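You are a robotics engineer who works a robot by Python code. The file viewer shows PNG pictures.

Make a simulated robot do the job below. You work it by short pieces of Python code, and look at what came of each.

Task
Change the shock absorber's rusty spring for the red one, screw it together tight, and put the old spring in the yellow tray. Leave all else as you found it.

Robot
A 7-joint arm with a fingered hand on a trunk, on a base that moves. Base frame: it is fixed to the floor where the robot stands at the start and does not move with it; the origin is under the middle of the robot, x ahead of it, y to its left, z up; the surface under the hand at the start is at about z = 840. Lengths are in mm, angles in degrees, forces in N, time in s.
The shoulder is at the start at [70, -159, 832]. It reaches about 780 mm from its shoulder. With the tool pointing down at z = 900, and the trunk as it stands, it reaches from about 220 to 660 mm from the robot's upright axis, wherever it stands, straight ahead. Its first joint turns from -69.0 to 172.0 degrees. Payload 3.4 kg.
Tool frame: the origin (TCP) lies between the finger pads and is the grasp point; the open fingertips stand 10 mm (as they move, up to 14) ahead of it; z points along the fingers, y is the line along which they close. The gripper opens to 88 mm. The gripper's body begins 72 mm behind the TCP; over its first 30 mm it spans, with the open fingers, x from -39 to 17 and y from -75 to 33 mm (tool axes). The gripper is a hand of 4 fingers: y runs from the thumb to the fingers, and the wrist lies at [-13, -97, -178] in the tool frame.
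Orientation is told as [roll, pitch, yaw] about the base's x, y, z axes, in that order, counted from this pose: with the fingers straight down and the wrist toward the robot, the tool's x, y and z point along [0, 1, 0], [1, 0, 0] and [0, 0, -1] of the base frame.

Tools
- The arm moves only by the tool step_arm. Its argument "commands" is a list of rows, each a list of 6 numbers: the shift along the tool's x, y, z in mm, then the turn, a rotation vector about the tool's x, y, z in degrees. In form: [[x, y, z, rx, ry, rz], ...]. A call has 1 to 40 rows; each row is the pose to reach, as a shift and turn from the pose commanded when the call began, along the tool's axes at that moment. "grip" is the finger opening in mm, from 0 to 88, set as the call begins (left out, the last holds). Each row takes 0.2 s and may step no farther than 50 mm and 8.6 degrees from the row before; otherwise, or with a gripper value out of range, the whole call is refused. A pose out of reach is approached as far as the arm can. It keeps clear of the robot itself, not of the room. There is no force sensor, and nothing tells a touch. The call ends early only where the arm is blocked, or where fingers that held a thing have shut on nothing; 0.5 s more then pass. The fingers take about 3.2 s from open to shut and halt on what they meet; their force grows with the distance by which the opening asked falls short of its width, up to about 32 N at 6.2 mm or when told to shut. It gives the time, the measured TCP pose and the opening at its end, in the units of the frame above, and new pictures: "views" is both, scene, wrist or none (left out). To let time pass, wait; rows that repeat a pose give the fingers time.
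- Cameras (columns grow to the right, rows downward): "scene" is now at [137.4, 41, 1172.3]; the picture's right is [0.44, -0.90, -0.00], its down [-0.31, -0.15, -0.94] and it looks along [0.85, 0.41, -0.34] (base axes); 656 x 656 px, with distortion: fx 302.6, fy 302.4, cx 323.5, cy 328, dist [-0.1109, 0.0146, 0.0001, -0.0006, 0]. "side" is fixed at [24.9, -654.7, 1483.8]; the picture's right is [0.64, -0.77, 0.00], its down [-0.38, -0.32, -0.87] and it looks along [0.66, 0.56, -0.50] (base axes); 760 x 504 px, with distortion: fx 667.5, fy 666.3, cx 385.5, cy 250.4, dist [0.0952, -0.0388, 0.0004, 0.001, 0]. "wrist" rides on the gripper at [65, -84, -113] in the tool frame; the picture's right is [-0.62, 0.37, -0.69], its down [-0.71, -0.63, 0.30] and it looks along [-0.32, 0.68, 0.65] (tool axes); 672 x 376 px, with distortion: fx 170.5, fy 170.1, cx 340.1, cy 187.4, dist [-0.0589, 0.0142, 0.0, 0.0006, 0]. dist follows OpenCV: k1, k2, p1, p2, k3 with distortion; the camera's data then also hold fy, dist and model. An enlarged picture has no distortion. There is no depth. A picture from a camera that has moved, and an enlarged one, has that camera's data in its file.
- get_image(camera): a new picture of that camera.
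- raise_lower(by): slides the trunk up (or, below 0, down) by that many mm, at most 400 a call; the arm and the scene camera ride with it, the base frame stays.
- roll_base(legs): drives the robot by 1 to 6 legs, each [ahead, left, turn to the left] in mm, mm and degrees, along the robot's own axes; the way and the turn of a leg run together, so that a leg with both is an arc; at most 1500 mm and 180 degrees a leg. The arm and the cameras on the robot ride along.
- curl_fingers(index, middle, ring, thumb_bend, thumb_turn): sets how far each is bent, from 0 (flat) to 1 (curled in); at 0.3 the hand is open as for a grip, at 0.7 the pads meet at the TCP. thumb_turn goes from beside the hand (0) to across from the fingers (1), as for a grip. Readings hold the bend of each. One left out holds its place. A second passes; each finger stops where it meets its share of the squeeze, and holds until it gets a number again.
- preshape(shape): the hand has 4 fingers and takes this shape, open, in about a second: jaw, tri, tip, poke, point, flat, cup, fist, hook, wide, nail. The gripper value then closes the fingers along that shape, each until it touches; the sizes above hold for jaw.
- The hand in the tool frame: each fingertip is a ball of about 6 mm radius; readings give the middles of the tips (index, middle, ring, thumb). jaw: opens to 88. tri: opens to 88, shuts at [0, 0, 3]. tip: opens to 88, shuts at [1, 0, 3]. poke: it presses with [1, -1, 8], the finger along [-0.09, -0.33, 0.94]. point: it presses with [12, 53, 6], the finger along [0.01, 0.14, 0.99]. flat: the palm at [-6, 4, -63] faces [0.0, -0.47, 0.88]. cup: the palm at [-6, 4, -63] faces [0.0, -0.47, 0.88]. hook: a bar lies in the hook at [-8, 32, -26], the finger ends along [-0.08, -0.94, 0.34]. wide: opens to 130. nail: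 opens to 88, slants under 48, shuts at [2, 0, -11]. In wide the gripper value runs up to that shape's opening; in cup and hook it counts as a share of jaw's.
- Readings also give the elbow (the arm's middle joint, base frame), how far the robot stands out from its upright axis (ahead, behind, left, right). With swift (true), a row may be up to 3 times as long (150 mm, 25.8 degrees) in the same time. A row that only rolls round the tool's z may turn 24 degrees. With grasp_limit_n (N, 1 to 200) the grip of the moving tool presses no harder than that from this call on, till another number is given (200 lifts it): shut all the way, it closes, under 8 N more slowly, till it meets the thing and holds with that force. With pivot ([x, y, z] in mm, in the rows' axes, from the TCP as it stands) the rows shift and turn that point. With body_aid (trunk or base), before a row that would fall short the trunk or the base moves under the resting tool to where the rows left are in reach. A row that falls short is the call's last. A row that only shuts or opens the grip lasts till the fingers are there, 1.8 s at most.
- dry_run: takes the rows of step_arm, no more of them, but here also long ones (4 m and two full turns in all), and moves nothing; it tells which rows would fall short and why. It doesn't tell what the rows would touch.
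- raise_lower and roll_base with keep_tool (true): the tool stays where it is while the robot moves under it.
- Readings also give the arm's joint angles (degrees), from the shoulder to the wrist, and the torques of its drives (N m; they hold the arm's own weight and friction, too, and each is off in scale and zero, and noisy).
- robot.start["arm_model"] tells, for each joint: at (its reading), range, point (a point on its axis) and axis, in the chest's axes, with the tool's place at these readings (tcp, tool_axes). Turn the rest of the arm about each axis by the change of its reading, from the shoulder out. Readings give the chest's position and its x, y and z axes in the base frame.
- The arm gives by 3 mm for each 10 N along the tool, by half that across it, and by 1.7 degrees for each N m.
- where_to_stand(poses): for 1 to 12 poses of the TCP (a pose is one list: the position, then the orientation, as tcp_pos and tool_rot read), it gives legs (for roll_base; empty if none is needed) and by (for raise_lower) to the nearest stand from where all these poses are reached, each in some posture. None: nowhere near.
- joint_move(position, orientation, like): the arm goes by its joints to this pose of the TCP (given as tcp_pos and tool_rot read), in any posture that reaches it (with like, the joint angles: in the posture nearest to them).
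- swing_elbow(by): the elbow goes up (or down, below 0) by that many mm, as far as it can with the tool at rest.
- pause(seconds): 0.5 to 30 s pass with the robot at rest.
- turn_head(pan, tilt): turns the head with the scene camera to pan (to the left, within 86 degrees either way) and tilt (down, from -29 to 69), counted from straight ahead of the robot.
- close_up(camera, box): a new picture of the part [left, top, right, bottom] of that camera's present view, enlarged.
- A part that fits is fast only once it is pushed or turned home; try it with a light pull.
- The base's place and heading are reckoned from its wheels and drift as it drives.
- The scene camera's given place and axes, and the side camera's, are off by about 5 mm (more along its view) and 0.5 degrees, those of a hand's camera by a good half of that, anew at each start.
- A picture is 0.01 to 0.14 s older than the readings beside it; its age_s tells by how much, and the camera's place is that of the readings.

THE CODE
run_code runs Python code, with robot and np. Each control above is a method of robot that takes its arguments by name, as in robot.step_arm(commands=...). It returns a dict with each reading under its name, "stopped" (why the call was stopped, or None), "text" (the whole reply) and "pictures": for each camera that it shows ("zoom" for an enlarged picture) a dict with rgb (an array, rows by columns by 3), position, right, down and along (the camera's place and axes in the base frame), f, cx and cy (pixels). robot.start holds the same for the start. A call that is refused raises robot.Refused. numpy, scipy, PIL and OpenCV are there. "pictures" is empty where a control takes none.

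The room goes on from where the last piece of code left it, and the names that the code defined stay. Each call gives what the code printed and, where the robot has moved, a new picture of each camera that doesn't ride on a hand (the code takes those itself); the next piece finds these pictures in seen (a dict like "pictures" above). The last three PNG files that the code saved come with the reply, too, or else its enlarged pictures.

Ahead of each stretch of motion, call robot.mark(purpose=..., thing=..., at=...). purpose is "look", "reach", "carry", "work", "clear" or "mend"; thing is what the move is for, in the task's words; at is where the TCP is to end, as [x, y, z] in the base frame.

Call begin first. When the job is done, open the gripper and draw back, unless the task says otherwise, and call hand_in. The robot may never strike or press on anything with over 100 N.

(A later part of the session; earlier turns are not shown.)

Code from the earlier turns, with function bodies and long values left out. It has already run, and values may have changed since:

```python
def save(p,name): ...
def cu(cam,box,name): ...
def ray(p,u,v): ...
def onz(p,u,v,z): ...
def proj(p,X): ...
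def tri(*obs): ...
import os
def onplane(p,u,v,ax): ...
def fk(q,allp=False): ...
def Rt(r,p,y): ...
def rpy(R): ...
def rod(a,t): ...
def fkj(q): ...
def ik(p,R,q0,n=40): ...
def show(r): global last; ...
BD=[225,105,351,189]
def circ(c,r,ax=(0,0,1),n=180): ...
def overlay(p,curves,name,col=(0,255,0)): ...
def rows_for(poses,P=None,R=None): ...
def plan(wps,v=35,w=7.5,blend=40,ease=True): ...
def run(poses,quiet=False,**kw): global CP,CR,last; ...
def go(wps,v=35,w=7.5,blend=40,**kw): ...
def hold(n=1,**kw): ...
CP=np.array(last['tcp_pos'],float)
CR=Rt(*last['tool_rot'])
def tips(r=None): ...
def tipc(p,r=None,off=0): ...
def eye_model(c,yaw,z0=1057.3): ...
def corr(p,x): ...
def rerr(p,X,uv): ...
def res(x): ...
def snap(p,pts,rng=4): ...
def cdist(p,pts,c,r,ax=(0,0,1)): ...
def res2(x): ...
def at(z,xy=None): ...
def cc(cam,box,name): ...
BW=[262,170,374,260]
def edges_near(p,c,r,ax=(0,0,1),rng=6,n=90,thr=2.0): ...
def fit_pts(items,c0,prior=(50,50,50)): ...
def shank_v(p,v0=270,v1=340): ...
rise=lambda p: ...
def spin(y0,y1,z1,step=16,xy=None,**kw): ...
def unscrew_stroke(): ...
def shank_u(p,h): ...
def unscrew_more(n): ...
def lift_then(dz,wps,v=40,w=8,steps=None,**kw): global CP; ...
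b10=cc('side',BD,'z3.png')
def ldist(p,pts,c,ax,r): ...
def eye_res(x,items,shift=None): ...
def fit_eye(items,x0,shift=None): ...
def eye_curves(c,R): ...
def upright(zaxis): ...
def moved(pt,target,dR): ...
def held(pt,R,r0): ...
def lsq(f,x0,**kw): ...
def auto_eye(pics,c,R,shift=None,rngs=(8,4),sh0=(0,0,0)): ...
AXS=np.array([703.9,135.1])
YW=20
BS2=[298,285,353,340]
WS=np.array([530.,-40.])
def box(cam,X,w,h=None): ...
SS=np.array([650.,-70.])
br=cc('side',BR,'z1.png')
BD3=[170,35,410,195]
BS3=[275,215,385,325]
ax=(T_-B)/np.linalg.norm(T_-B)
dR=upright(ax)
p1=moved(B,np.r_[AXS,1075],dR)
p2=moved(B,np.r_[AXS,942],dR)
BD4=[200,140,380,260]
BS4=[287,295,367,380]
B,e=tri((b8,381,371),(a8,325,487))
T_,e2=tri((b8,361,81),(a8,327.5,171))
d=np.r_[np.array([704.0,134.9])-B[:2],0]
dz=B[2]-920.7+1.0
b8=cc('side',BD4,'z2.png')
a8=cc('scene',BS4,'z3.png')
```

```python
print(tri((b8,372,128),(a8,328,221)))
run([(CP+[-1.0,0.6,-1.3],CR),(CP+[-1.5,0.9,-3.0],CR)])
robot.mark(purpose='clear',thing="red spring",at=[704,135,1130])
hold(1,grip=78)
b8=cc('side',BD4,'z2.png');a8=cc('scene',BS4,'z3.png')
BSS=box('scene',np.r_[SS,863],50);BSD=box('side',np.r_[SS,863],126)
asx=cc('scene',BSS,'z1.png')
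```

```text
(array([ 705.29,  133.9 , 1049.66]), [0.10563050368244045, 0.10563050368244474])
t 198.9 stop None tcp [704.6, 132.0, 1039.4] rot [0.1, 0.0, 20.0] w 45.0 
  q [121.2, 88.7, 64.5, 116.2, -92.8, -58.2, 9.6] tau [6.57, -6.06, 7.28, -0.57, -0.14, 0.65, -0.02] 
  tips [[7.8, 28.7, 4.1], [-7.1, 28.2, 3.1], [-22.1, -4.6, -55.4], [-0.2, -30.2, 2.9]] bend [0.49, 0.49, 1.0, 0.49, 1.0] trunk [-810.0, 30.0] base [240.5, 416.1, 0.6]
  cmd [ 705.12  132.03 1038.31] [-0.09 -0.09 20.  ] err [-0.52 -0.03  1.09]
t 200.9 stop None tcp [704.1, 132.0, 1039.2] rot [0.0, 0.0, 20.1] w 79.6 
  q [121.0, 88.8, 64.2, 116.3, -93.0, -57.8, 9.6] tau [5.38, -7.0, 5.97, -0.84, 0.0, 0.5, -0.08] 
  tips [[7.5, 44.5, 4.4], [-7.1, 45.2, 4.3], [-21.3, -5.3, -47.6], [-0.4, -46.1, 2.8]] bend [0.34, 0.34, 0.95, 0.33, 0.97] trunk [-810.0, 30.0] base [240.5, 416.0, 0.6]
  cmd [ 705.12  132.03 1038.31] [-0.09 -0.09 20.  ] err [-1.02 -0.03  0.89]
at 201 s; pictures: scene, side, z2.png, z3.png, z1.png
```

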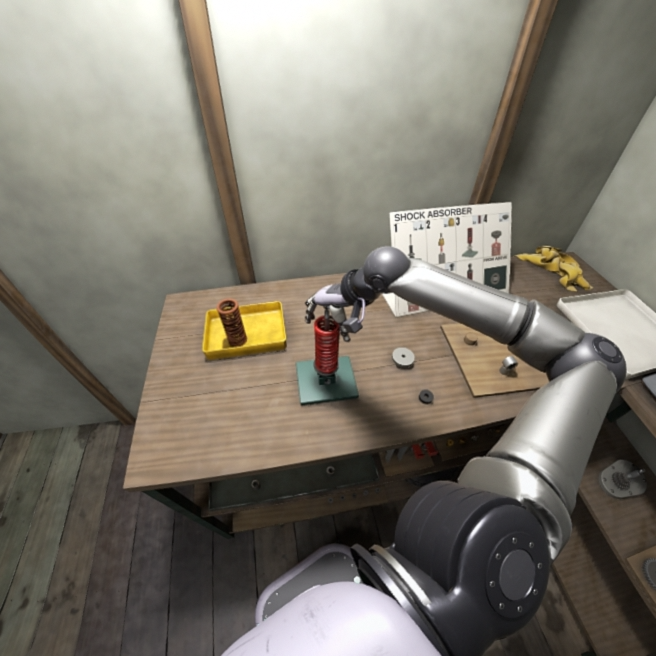

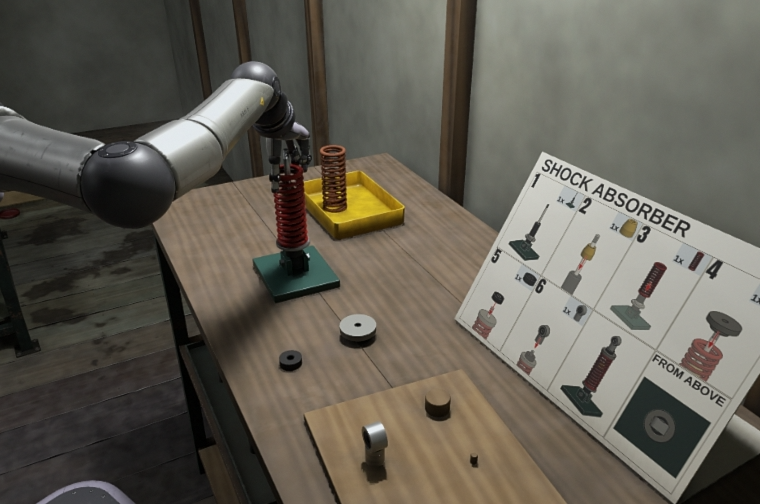

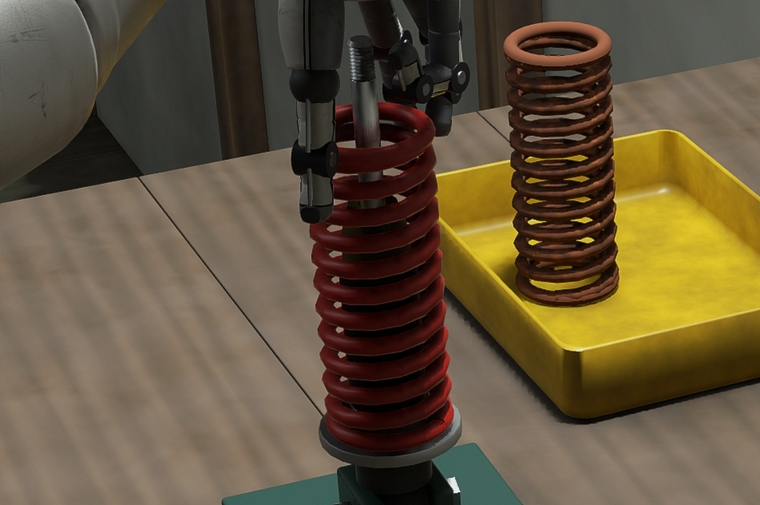

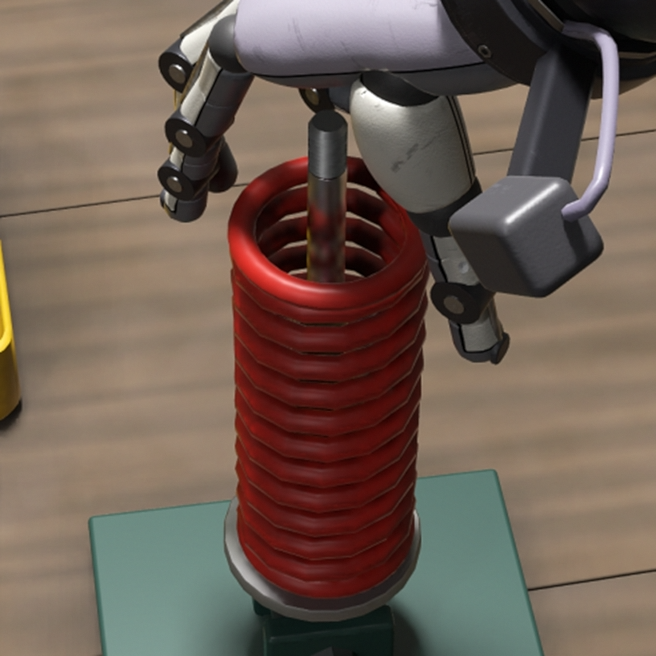

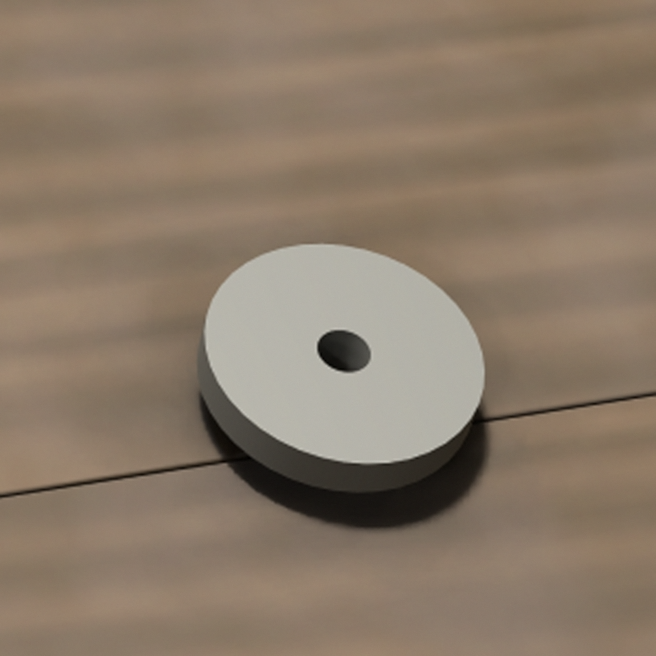

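```python
print('spring top',tri((b8,368,132),(a8,327.5,231)))
X,e=tri((br,71.5,90),(asx,344,351));print(X,e)
assert abs(X[2]-863.3)<2
g=X[:2]+2.0*np.array([np.cos(np.radians(10)),np.sin(np.radians(10))])+[0.7,-0.6]
robot.mark(purpose='reach',thing="shock absorber's upper spring seat",at=[round(g[0]),round(g[1]),859])
go([(np.r_[CP[:2],1135],CR),(np.r_[680,20,1125],Rt(0,0,YW)),(np.r_[g,950],Rt(0,0,10)),(np.r_[g,859.3],Rt(0,0,10))],v=34,blend=30)
b8=cc('side',BSD,'z2.png');a8=cc('scene',BSS,'z3.png');c8=cc('wrist',BW,'z1.png')
overlay(b8,tipc(b8),'z2.png');overlay(a8,tipc(a8),'z3.png')
bref=cc('side',BD,'tmp.png');aref=cc('scene',BS2,'tmp.png');os.remove('tmp.png')
```

```text
spring top (array([ 703.83,  135.03, 1047.92]), [0.33225005532237295, 0.33225005532248475])
[646.65 -69.38 861.78] [0.17062065337134696, 0.1706206533714261]
t 204.7 stop None tcp [649.3, -68.0, 859.0] rot [0.2, -0.1, 10.0] w 79.6 
  q [117.8, 99.9, 39.6, 86.5, -71.7, -33.5, -34.5] tau [3.91, -8.39, 5.75, -0.54, 0.22, 0.43, -0.08] 
  tips [[7.5, 44.5, 4.4], [-7.1, 45.2, 4.3], [-21.3, -5.3, -47.6], [-0.4, -46.1, 2.8]] bend [0.34, 0.34, 0.95, 0.33, 0.97] trunk [-810.0, 30.0] base [240.5, 416.1, 0.6]
  cmd [649.32 -69.64 859.3 ] [ 0.  0. 10.] err [-0.02  1.64 -0.3 ]
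at 205 s; pictures: scene, side, z1.png, z2.png, z3.png
```

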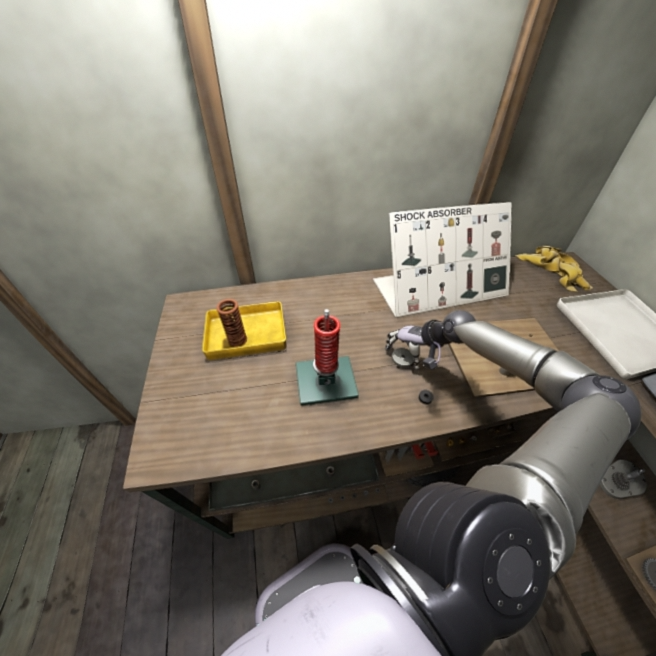

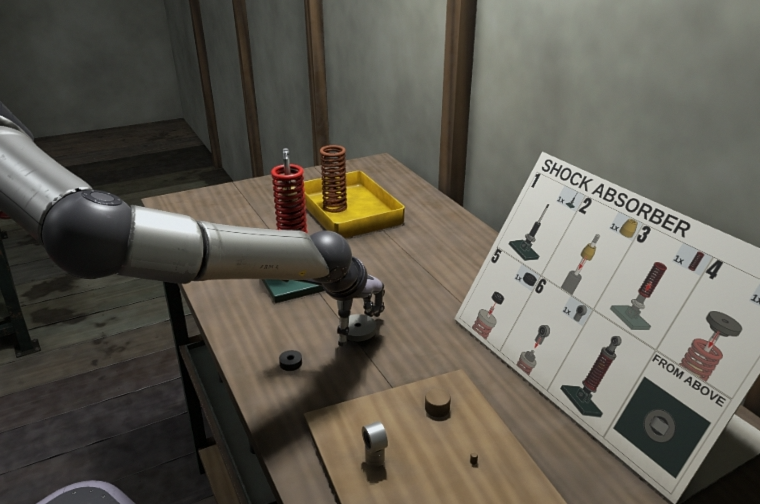

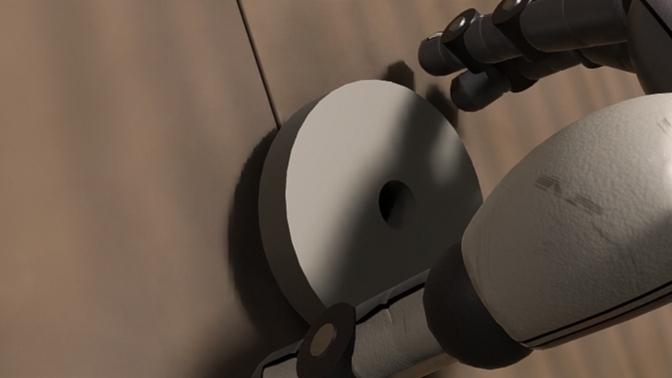

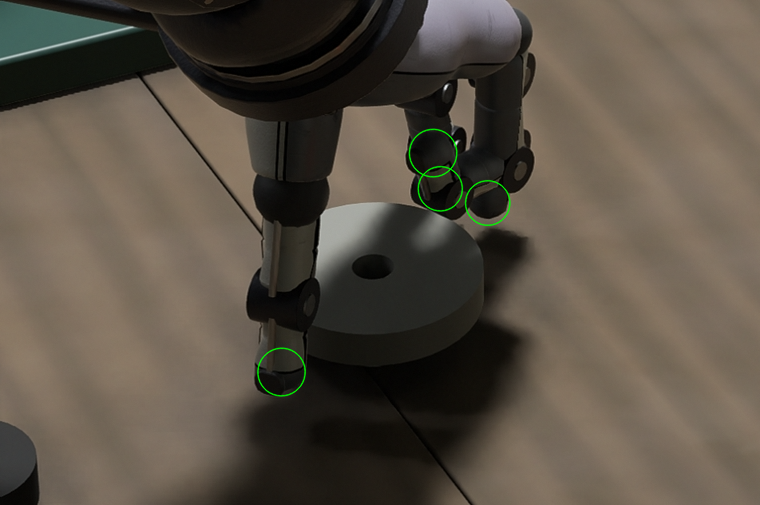

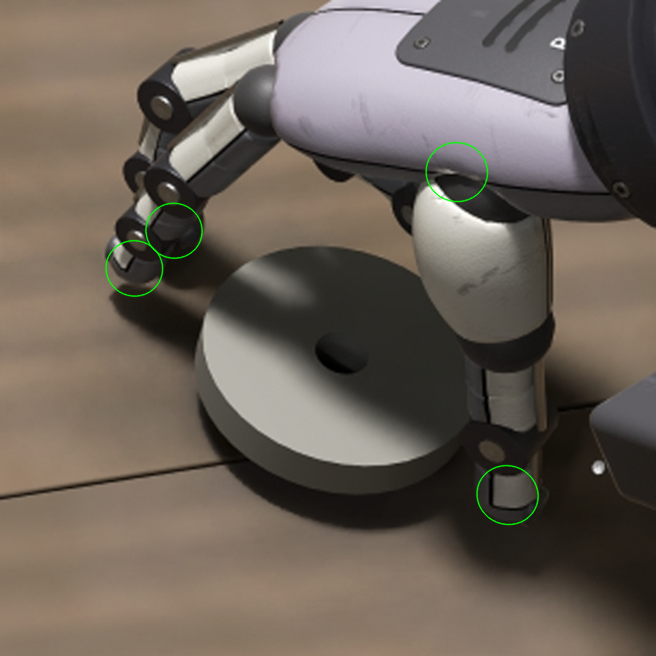

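```python
hold(1,grip=0,grasp_limit_n=12)
assert 46<last['width']<59
robot.mark(purpose='carry',thing="shock absorber's upper spring seat",at=[706,135,1058])
lift_then(18,[(CP+[0,0,90],CR),(np.r_[685,20,1140],Rt(0,0,YW)),(at(1145,[706.8,135.3]),Rt(0,0,YW)),(at(1113,[706.8,135.3]),Rt(0,0,YW))],v=34)
BS5=[298,275,353,330]
b8=cc('side',BD,'z2.png');a8=cc('scene',BS5,'z3.png');c8=cc('wrist',BW,'z1.png')
```

```text
t 207.0 stop None tcp [649.2, -67.8, 858.7] rot [0.2, -0.1, 9.9] w 50.8 
  q [117.8, 99.9, 39.6, 86.5, -71.7, -33.5, -34.5] tau [3.96, -8.46, 6.12, -0.57, 0.16, 0.4, -0.05] 
  tips [[6.9, 30.3, 3.0], [-8.6, 30.9, 3.3], [-21.5, -5.9, -51.0], [0.9, -33.4, 2.7]] bend [0.47, 0.47, 0.99, 0.47, 0.99] trunk [-810.0, 30.0] base [240.5, 416.1, 0.6]
  cmd [649.32 -69.64 859.3 ] [ 0.  0. 10.] err [-0.12  1.84 -0.6 ]
t 211.2 stop None tcp [706.2, 135.6, 1111.7] rot [0.1, -0.1, 20.0] w 50.9 
  q [125.0, 85.0, 72.8, 112.8, -86.3, -68.4, 9.7] tau [6.19, -6.41, 6.25, -0.8, -0.05, 0.57, -0.07] 
  tips [[6.9, 30.3, 3.0], [-7.5, 30.8, 2.7], [-21.5, -4.7, -55.3], [0.9, -33.4, 2.7]] bend [0.47, 0.47, 1.0, 0.47, 1.0] trunk [-810.0, 30.0] base [240.5, 416.0, 0.6]
  cmd [ 706.8  135.3 1113. ] [ 0.  0. 20.] err [-0.6  0.3 -1.3]
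at 211 s; pictures: scene, side, z2.png, z3.png, z1.png
```

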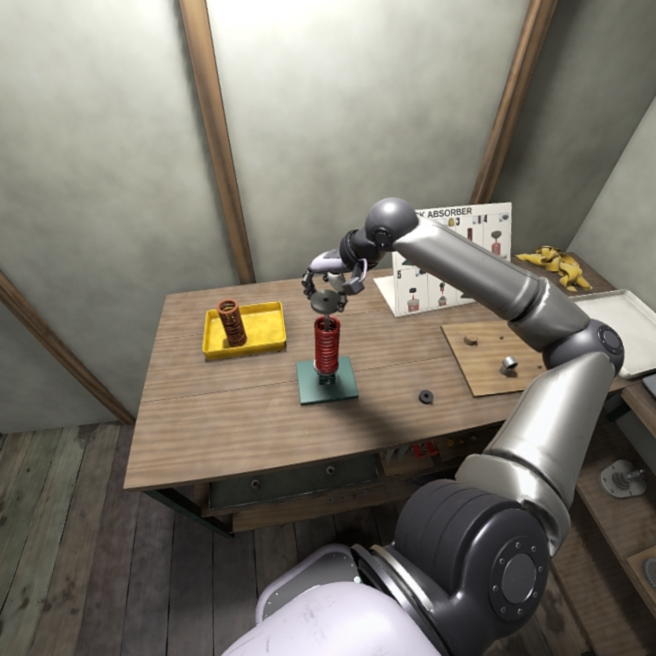

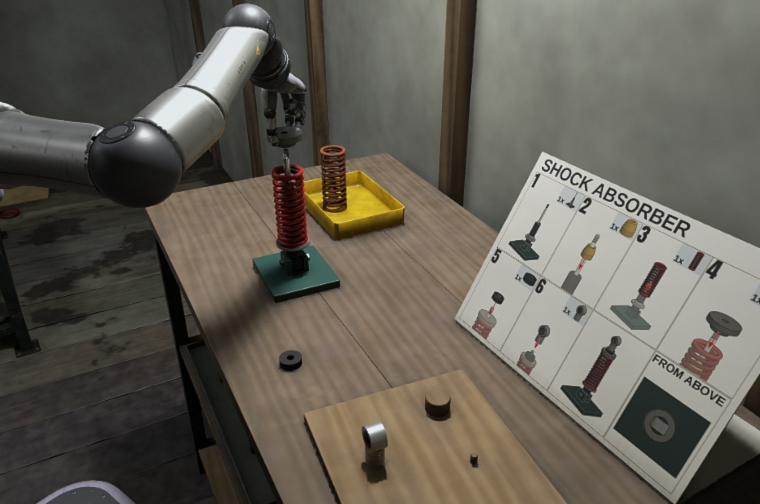

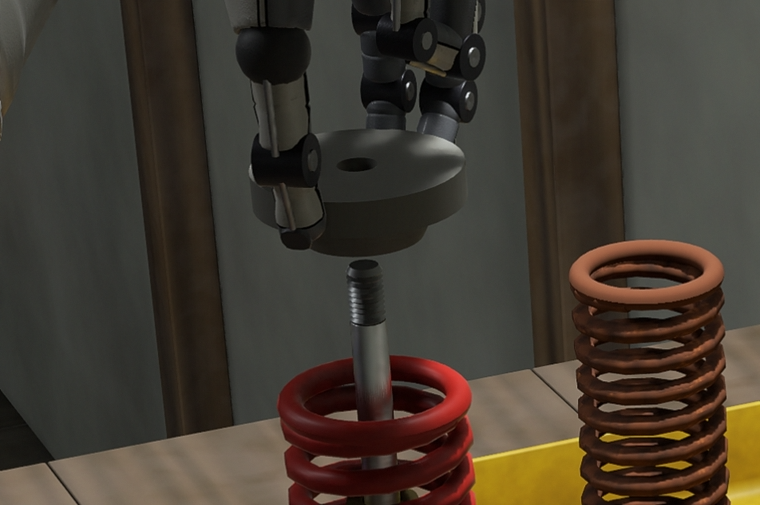

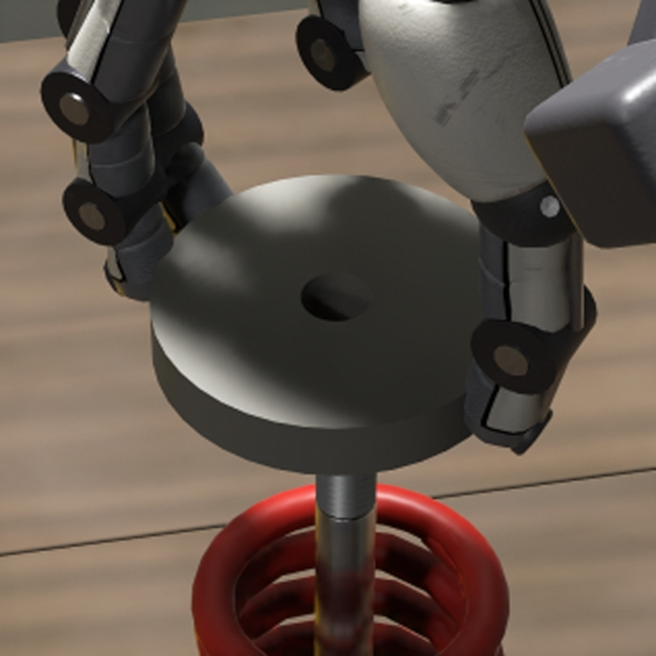

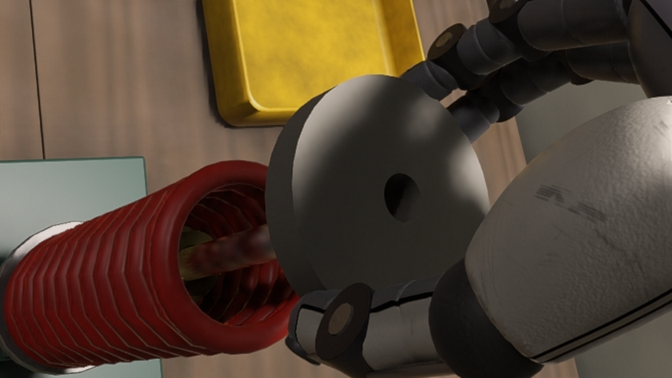

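```python
def nrm(x): 
    n=np.array([np.radians(x[3]),np.radians(x[4]),1]);return n/np.linalg.norm(n)
def auto_disc(pics,c,rings,rngs=(7,3),tilt=(0,0)):
    x=np.r_[c,tilt]
    for rng in rngs:
        n=nrm(x);items=[(p,edges_near(p,x[:3]+dz*n,r,n,rng,60,0.8),r,dz) for p in pics for r,dz in rings]
        items=[i for i in items if len(i[1])]
        f=lambda x:np.concatenate([cdist(p,q,x[:3]+dz*nrm(x),r,nrm(x)) for p,q,r,dz in items])/0.12
        s=lsq(f,x,loss='cauchy',f_scale=rng/3,max_nfev=25);x=s.x
    print('disc top',x[:3],'tilt',x[3:],'inl',int((abs(s.fun)<1.5).sum()),len(s.fun))
    return x[:3],nrm(x)
def disc_curves(c,n,rings): return [circ(c+dz*n,r,n) for r,dz in rings]
SEAT=[(28.95,0),(28.95,-10),(5.5,0)]
X,e=tri((b8,356,164),(a8,336.5,297));print(X,e)
c,n=auto_disc([b8,a8],X,SEAT)
def rod_xy(a,u,v):
    # rod from its top in the side view and a point on its middle line in the head view
    o,d=ray(b10,364,264.5);o2,d2=ray(a,u,v);m=np.cross(d2,[0,0,1.]);return o+d*((o2-o)@m)/(d@m)
RODP=rod_xy(a8,345.5,535);print('rod',RODP,'mouth',c-19*n)
overlay(b8,disc_curves(c,n,SEAT),'z2.png');overlay(a8,disc_curves(c,n,SEAT)+[circ(np.r_[RODP[:2],1072],5)],'z3.png')
```

```text
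[ 705.16  136.7  1115.21] [0.11005979162306934, 0.11005979162290948]
disc top [ 705.34  136.69 1115.12] tilt [-0.23  0.71] inl 251 288
rod [ 703.99  135.24 1087.29] mouth [ 705.42  136.45 1096.12]
at 211 s; pictures: z2.png, z3.png
```

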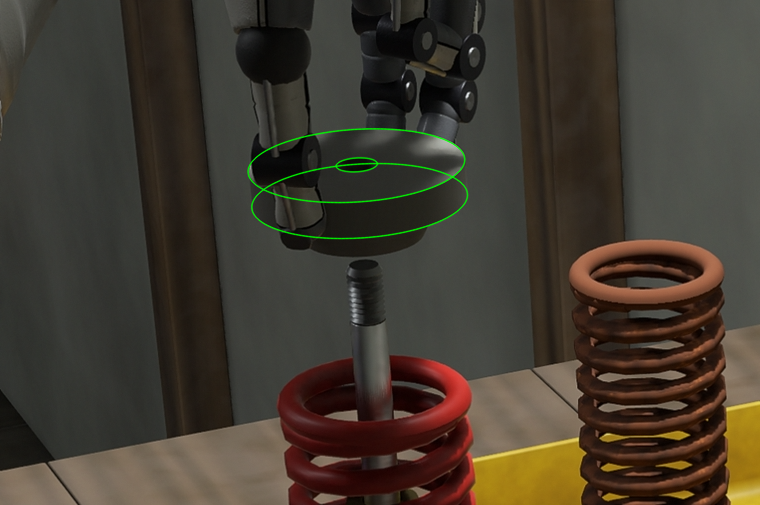

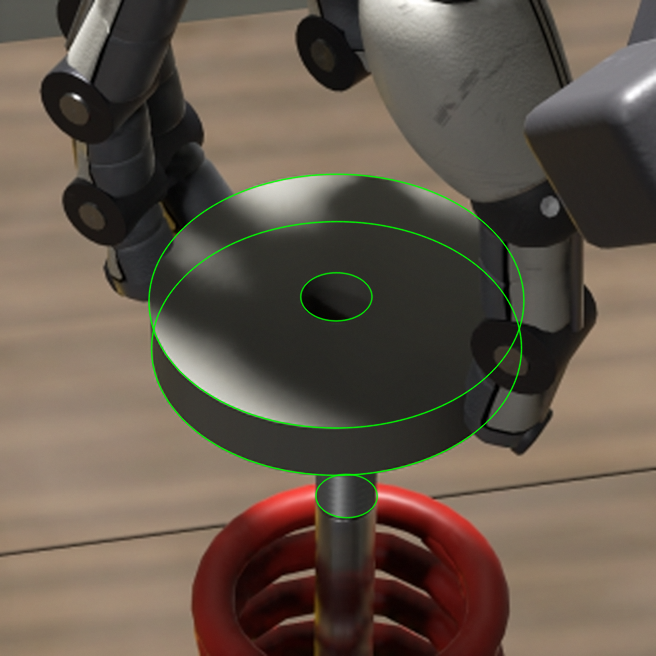

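```python
def look_disc(c,n,r0,rings,bs=BS5):
    global b8,a8
    g,_=held(c,np.eye(3),r0)
    b8=cc('side',BD,'z2.png');a8=cc('scene',bs,'z3.png')
    c,n=auto_disc([b8,a8],g,rings,rngs=(10,5,3),tilt=np.degrees(n[:2]))
    overlay(b8,disc_curves(c,n,rings[:1]),'z2.png');overlay(a8,disc_curves(c,n,rings[:1]),'z3.png')
    return c,n,dict(last)
r0=dict(last)
go([moved(c-19*n,np.r_[RODP[:2],1090],upright(n))],v=4,w=1)
c,n,r0=look_disc(c,n,r0,SEAT);m=c-19*n;print('mouth',m,m-RODP)
d=np.r_[RODP[:2]-m[:2],0]
if np.linalg.norm(d)<1.5:
    run([(CP+d*f-[0,0,z],CR) for f,z in [(.7,.5),(1,2),(1,4.5),(1,7.5),(1,11)]])
    c,n,r0=look_disc(c,n,r0,SEAT);m=c-19*n;print('mouth',m,m-RODP)
```

```text
t 212.4 stop None tcp [705.3, 135.3, 1106.6] rot [0.6, 0.1, 20.1] w 50.9 
  q [124.6, 85.5, 72.3, 112.7, -86.0, -67.9, 9.1] tau [5.97, -7.63, 6.25, -1.19, -0.04, 0.56, -0.1] 
  tips [[6.9, 30.3, 3.0], [-7.5, 30.8, 2.7], [-21.5, -4.7, -55.3], [0.9, -33.4, 2.7]] bend [0.47, 0.47, 1.0, 0.47, 1.0] trunk [-810.0, 30.0] base [240.5, 416.1, 0.6]
  cmd [ 705.44  133.89 1106.87] [ 0.75 -0.03 20.  ] err [-0.14  1.41 -0.27]
disc top [ 704.1   134.33 1109.72] tilt [0.16 0.33] inl 256 295
mouth [ 704.04  134.22 1090.72] [ 0.05 -1.02  3.43]
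t 213.8 stop None tcp [702.9, 135.4, 1095.5] rot [1.0, -0.3, 20.0] w 50.6 
  q [123.7, 86.7, 71.4, 113.9, -86.9, -66.0, 9.3] tau [6.01, -6.31, 6.19, -0.69, -0.06, 0.54, -0.07] 
  tips [[6.9, 31.3, 3.9], [-6.3, 30.6, 3.1], [-21.5, -3.2, -54.9], [-1.1, -33.1, 2.9]] bend [0.47, 0.47, 1.0, 0.47, 1.0] trunk [-810.0, 30.0] base [240.5, 416.0, 0.6]
  cmd [ 705.39  134.91 1095.87] [ 0.75 -0.03 20.  ] err [-2.49  0.49 -0.37]
disc top [ 702.88  134.84 1098.42] tilt [-0.19  0.19] inl 244 293
mouth [ 702.95  134.77 1079.42] [-1.05 -0.47 -7.87]
at 214 s; pictures: scene, side, z2.png, z3.png
```

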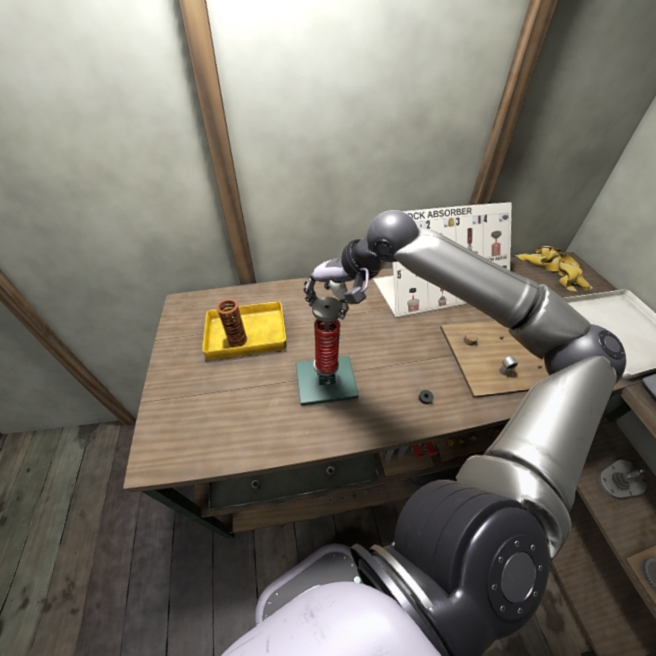

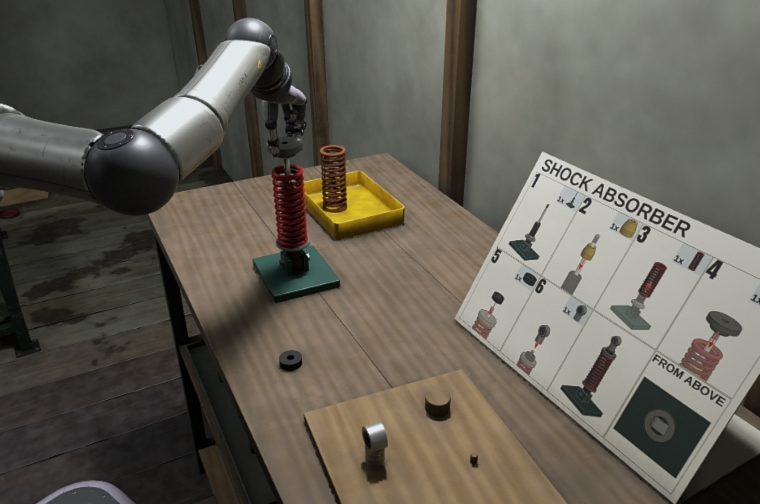

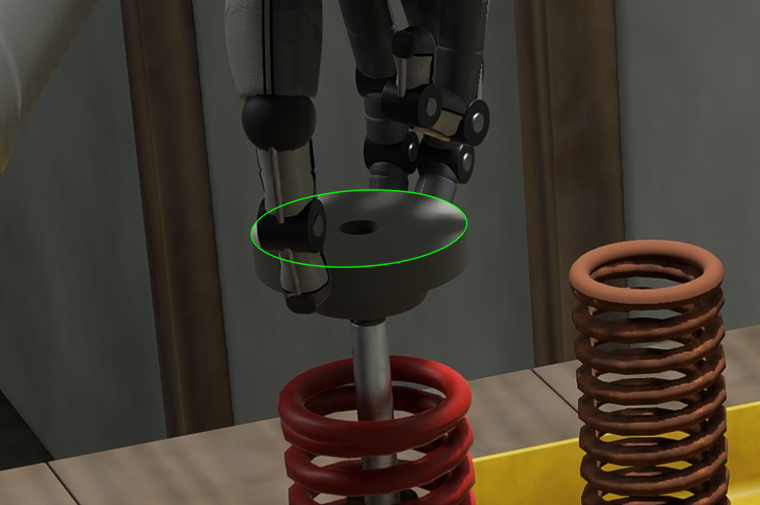

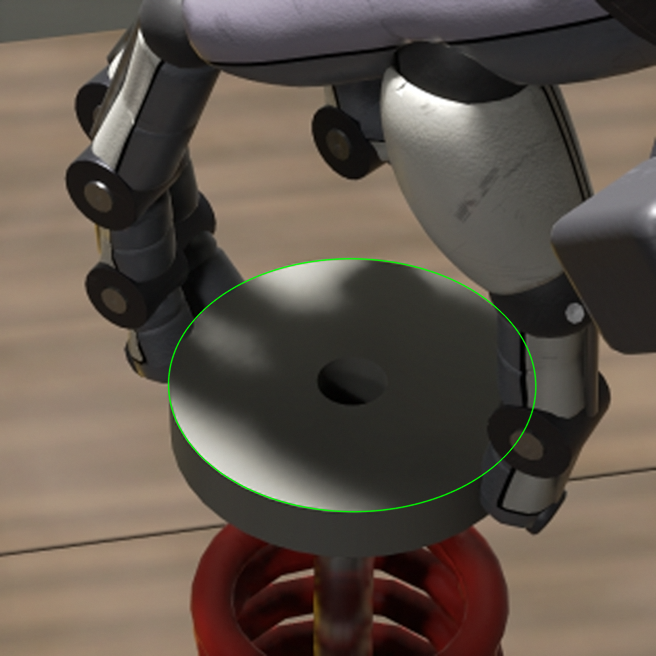

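```python
go([(CP+[0.4,0.2,-(c[2]-1061.3+1.5)],CR)],v=6)
c,n,r0=look_disc(c,n,r0,SEAT,BS2)
BWS=box('scene',np.r_[WS,855],45);BWD=box('side',np.r_[WS,855],126)
aw=cc('scene',BWS,'z1.png');bw=cc('side',BWD,'tmp.png');os.remove('tmp.png')
WASH=[(17,0),(17,-12)]
wc,wn=auto_disc([aw,bw],[531.2,-39.5,854.5],WASH,rngs=(12,6,3))
overlay(aw,disc_curves(wc,wn,WASH),'z1.png')
```

```text
t 216.0 stop None tcp [704.5, 136.8, 1058.7] rot [0.9, -0.3, 20.1] w 49.9 
  q [120.7, 88.0, 67.8, 115.3, -90.3, -60.2, 9.3] tau [4.82, -5.34, 5.12, -1.19, -0.1, 0.34, -0.12] 
  tips [[7.4, 31.4, 2.7], [-6.8, 31.2, 3.1], [-21.5, -3.2, -54.9], [-1.1, -33.1, 2.9]] bend [0.48, 0.48, 1.0, 0.47, 1.0] trunk [-810.0, 30.0] base [240.5, 416.1, 0.6]
  cmd [ 705.79  135.11 1057.25] [ 0.75 -0.03 20.  ] err [-1.29  1.69  1.45]
disc top [ 704.    135.34 1061.33] tilt [-0.15 -0.07] inl 185 265
disc top [530.35 -39.21 853.72] tilt [-0.   -0.13] inl 164 183
at 216 s; pictures: scene, side, z2.png, z3.png, z1.png
```

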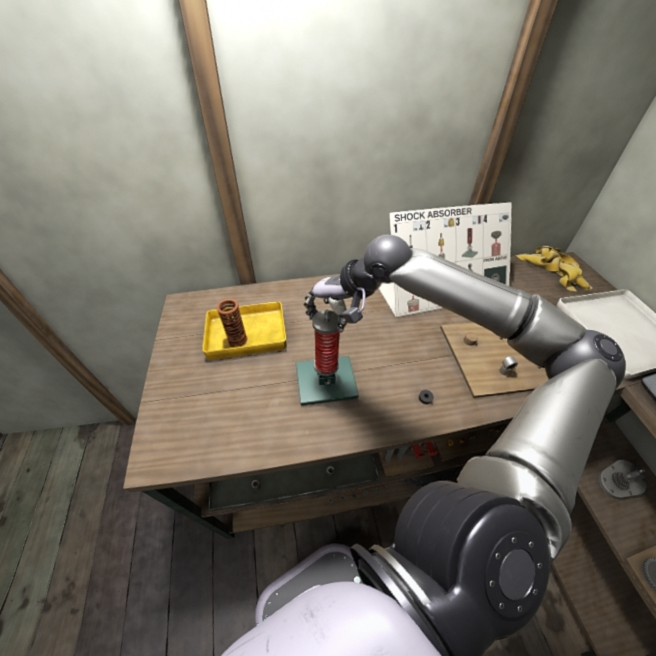

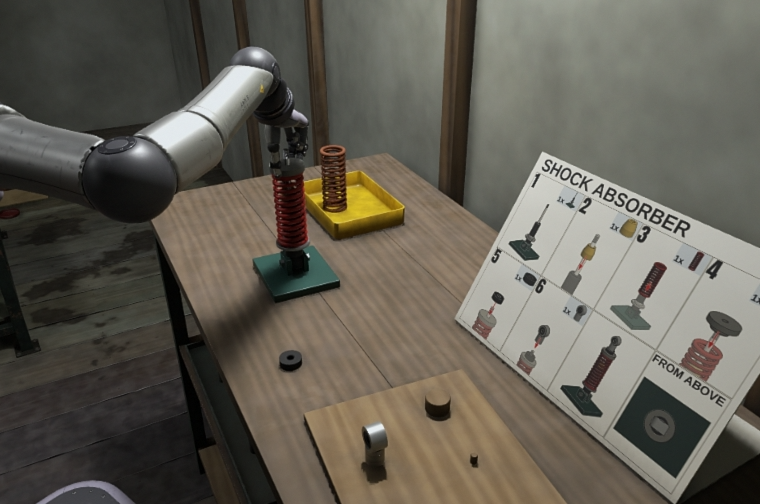

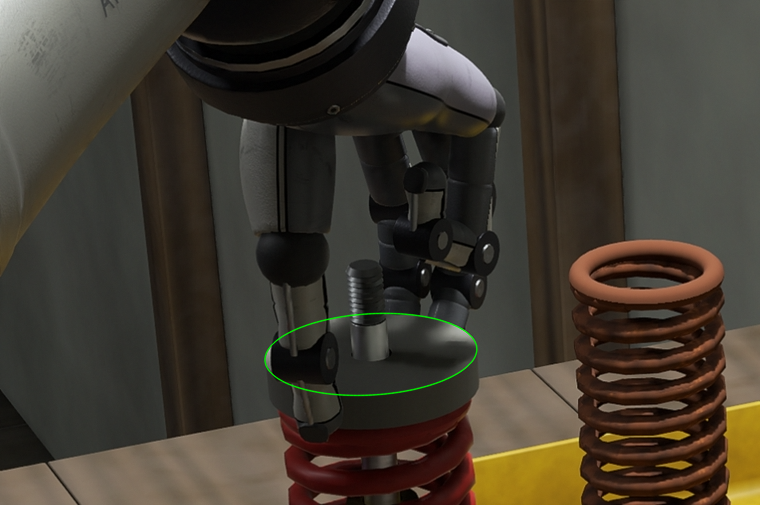

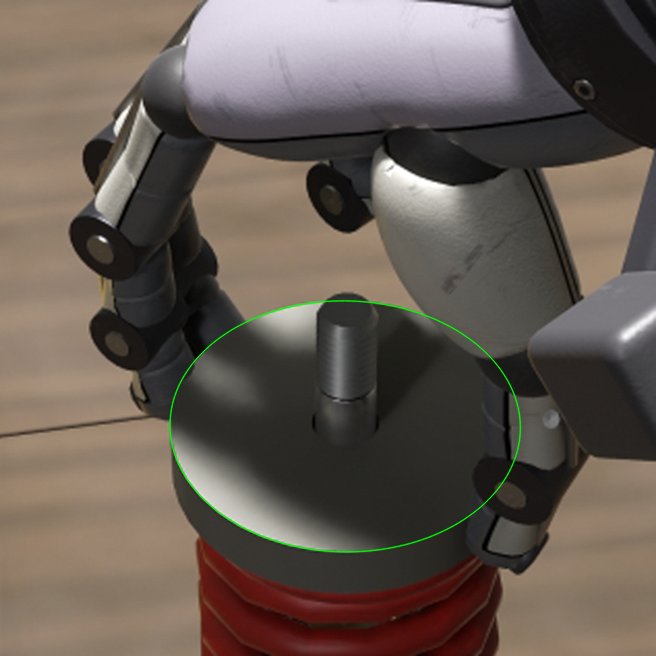

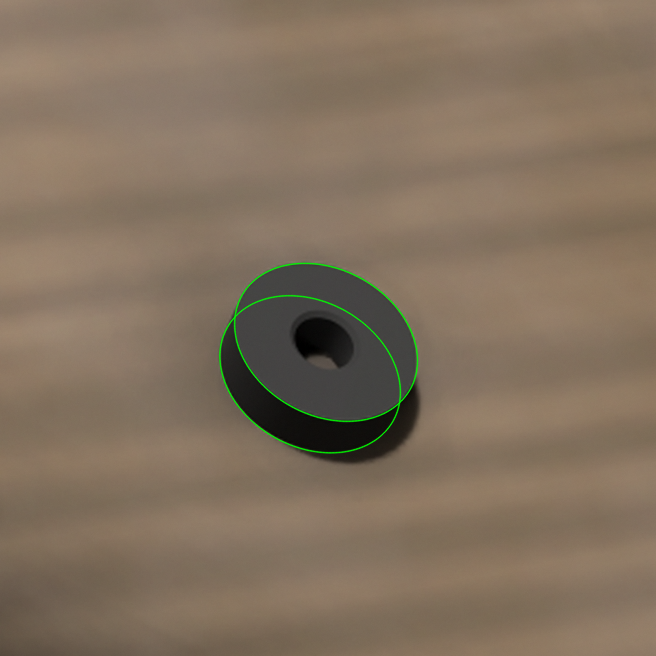

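```python
robot.mark(purpose='clear',thing="shock absorber's upper spring seat",at=[706,135,1125])
hold(1,grip=76,quiet=True)
pl=plan([(np.r_[CP[:2],1135],Rt(0,0,YW)),(np.r_[640,70,1125],Rt(0,0,YW)),(np.r_[529.3,-39.5,930],Rt(0,0,10)),(np.r_[529.3,-39.5,851.5],Rt(0,0,10))],v=32,blend=30)
robot.mark(purpose='reach',thing="shock absorber's black washer",at=[529,-39,851])
run(pl)
b8=cc('side',BWD,'z2.png');a8=cc('scene',BWS,'z3.png');c8=cc('wrist',BW,'z1.png')
```

```text
t 222.1 stop None tcp [529.6, -38.5, 851.3] rot [0.2, -0.2, 10.1] w 74.9 
  q [121.4, 134.9, 51.0, 108.7, -95.2, -50.8, -34.8] tau [0.07, -7.84, 5.46, 1.11, 0.16, 0.4, -0.01] 
  tips [[6.3, 44.2, 3.0], [-6.9, 44.3, 3.2], [-20.5, -5.4, -47.0], [0.0, -44.8, 1.7]] bend [0.36, 0.36, 0.95, 0.36, 0.98] trunk [-810.0, 30.0] base [240.5, 416.1, 0.6]
  cmd [529.3 -39.5 851.5] [ 0.  0. 10.] err [ 0.3  1.  -0.2]
at 222 s; pictures: scene, side, z2.png, z3.png, z1.png
```

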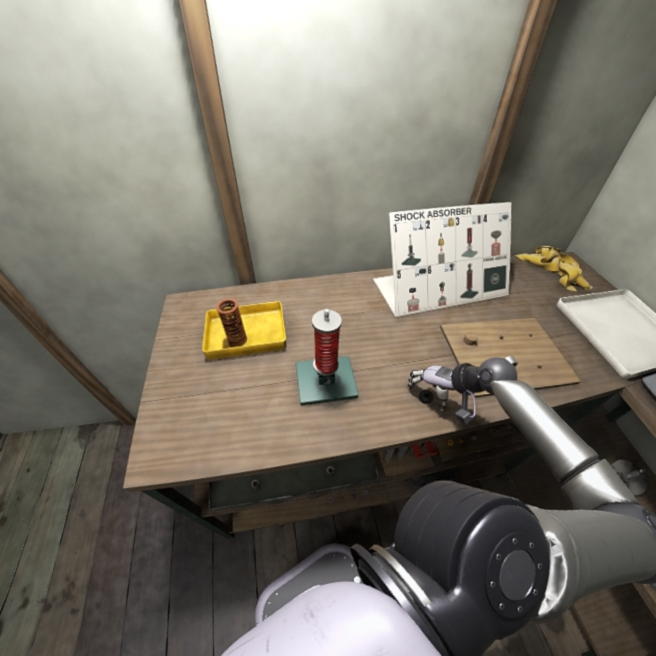

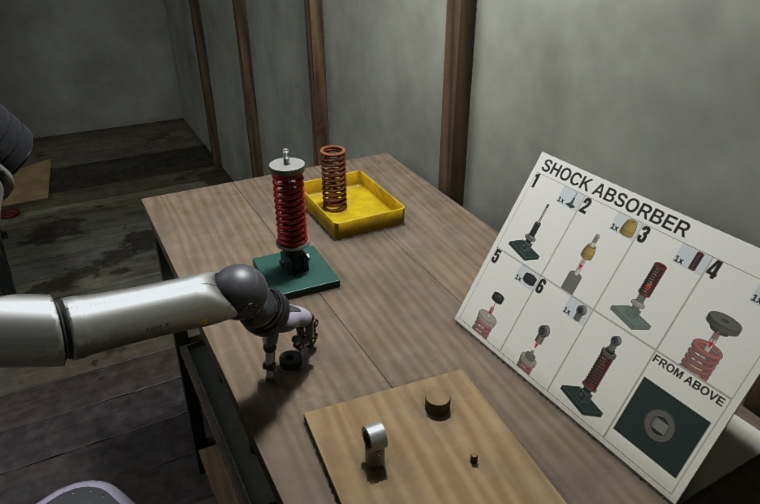

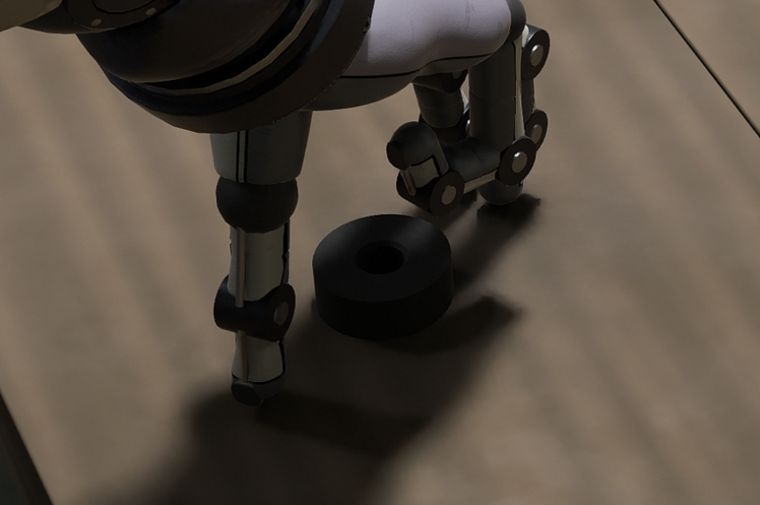

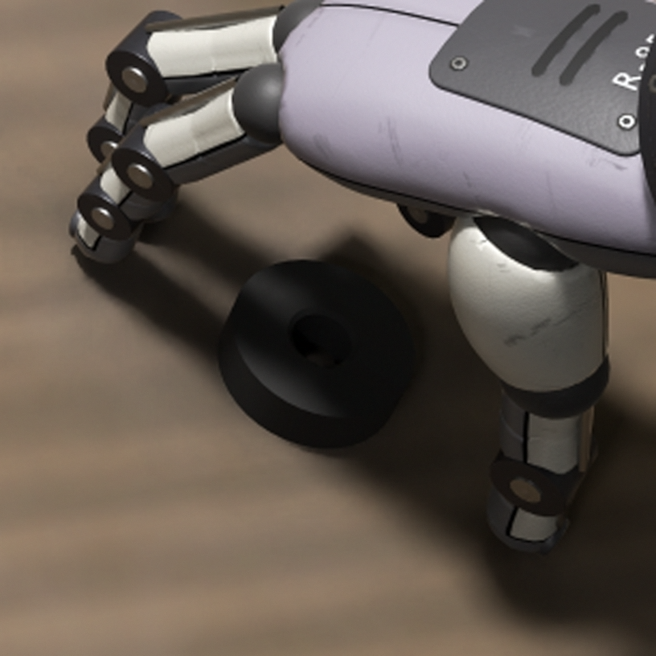

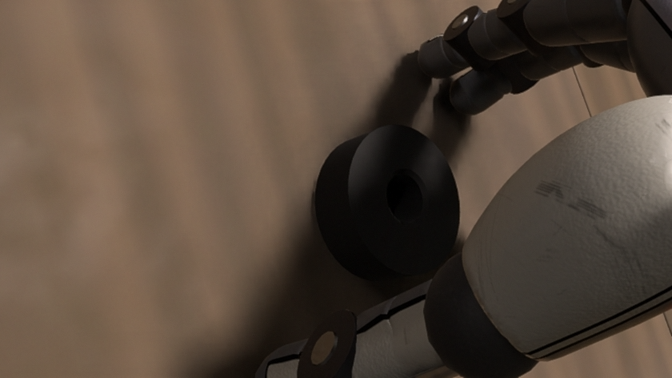

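```python
hold(1,grip=0,grasp_limit_n=9)
if last['width']>33: hold(2)
assert 20<last['width']<33
robot.mark(purpose='carry',thing="shock absorber's black washer",at=[704,135,1071])
lift_then(18,[(CP+[0,0,90],CR),(np.r_[630,55,1130],Rt(0,0,YW)),(at(1135,[704.6,134.6]),Rt(0,0,YW)),(at(1104,[704.6,134.6]),Rt(0,0,YW))],v=34,steps=8)
b8=cc('side',BD,'z2.png');a8=cc('scene',BS5,'z3.png');c8=cc('wrist',BW,'z1.png')
```

```text
t 225.0 stop None tcp [529.8, -38.5, 851.5] rot [0.2, -0.2, 10.1] w 26.0 
  q [121.4, 134.9, 51.0, 108.7, -95.2, -50.8, -34.8] tau [-0.4, -6.86, 5.6, 1.22, 0.18, 0.38, -0.05] 
  tips [[6.8, 17.4, 2.5], [-6.8, 18.4, 4.0], [-20.4, -6.4, -52.8], [0.4, -22.2, 1.8]] bend [0.6, 0.59, 0.99, 0.56, 1.0] trunk [-810.0, 30.0] base [240.5, 416.1, 0.6]
  cmd [529.3 -39.5 851.5] [ 0.  0. 10.] err [0.5 1.  0. ]
t 230.3 stop None tcp [703.4, 135.9, 1104.8] rot [0.2, -0.2, 19.9] w 26.0 
  q [118.4, 86.1, 78.6, 113.6, -87.2, -68.0, 9.7] tau [6.49, -5.17, 6.09, -0.76, 0.0, 0.41, -0.08] 
  tips [[8.7, 16.2, 3.0], [-6.9, 17.5, 3.2], [-21.6, -3.7, -55.3], [0.0, -22.5, 3.0]] bend [0.61, 0.6, 1.0, 0.56, 1.0] trunk [-810.0, 30.0] base [240.5, 416.1, 0.6]
  cmd [ 704.6  134.6 1104. ] [ 0.  0. 20.] err [-1.2  1.3  0.8]
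at 230 s; pictures: scene, side, z2.png, z3.png, z1.png
```

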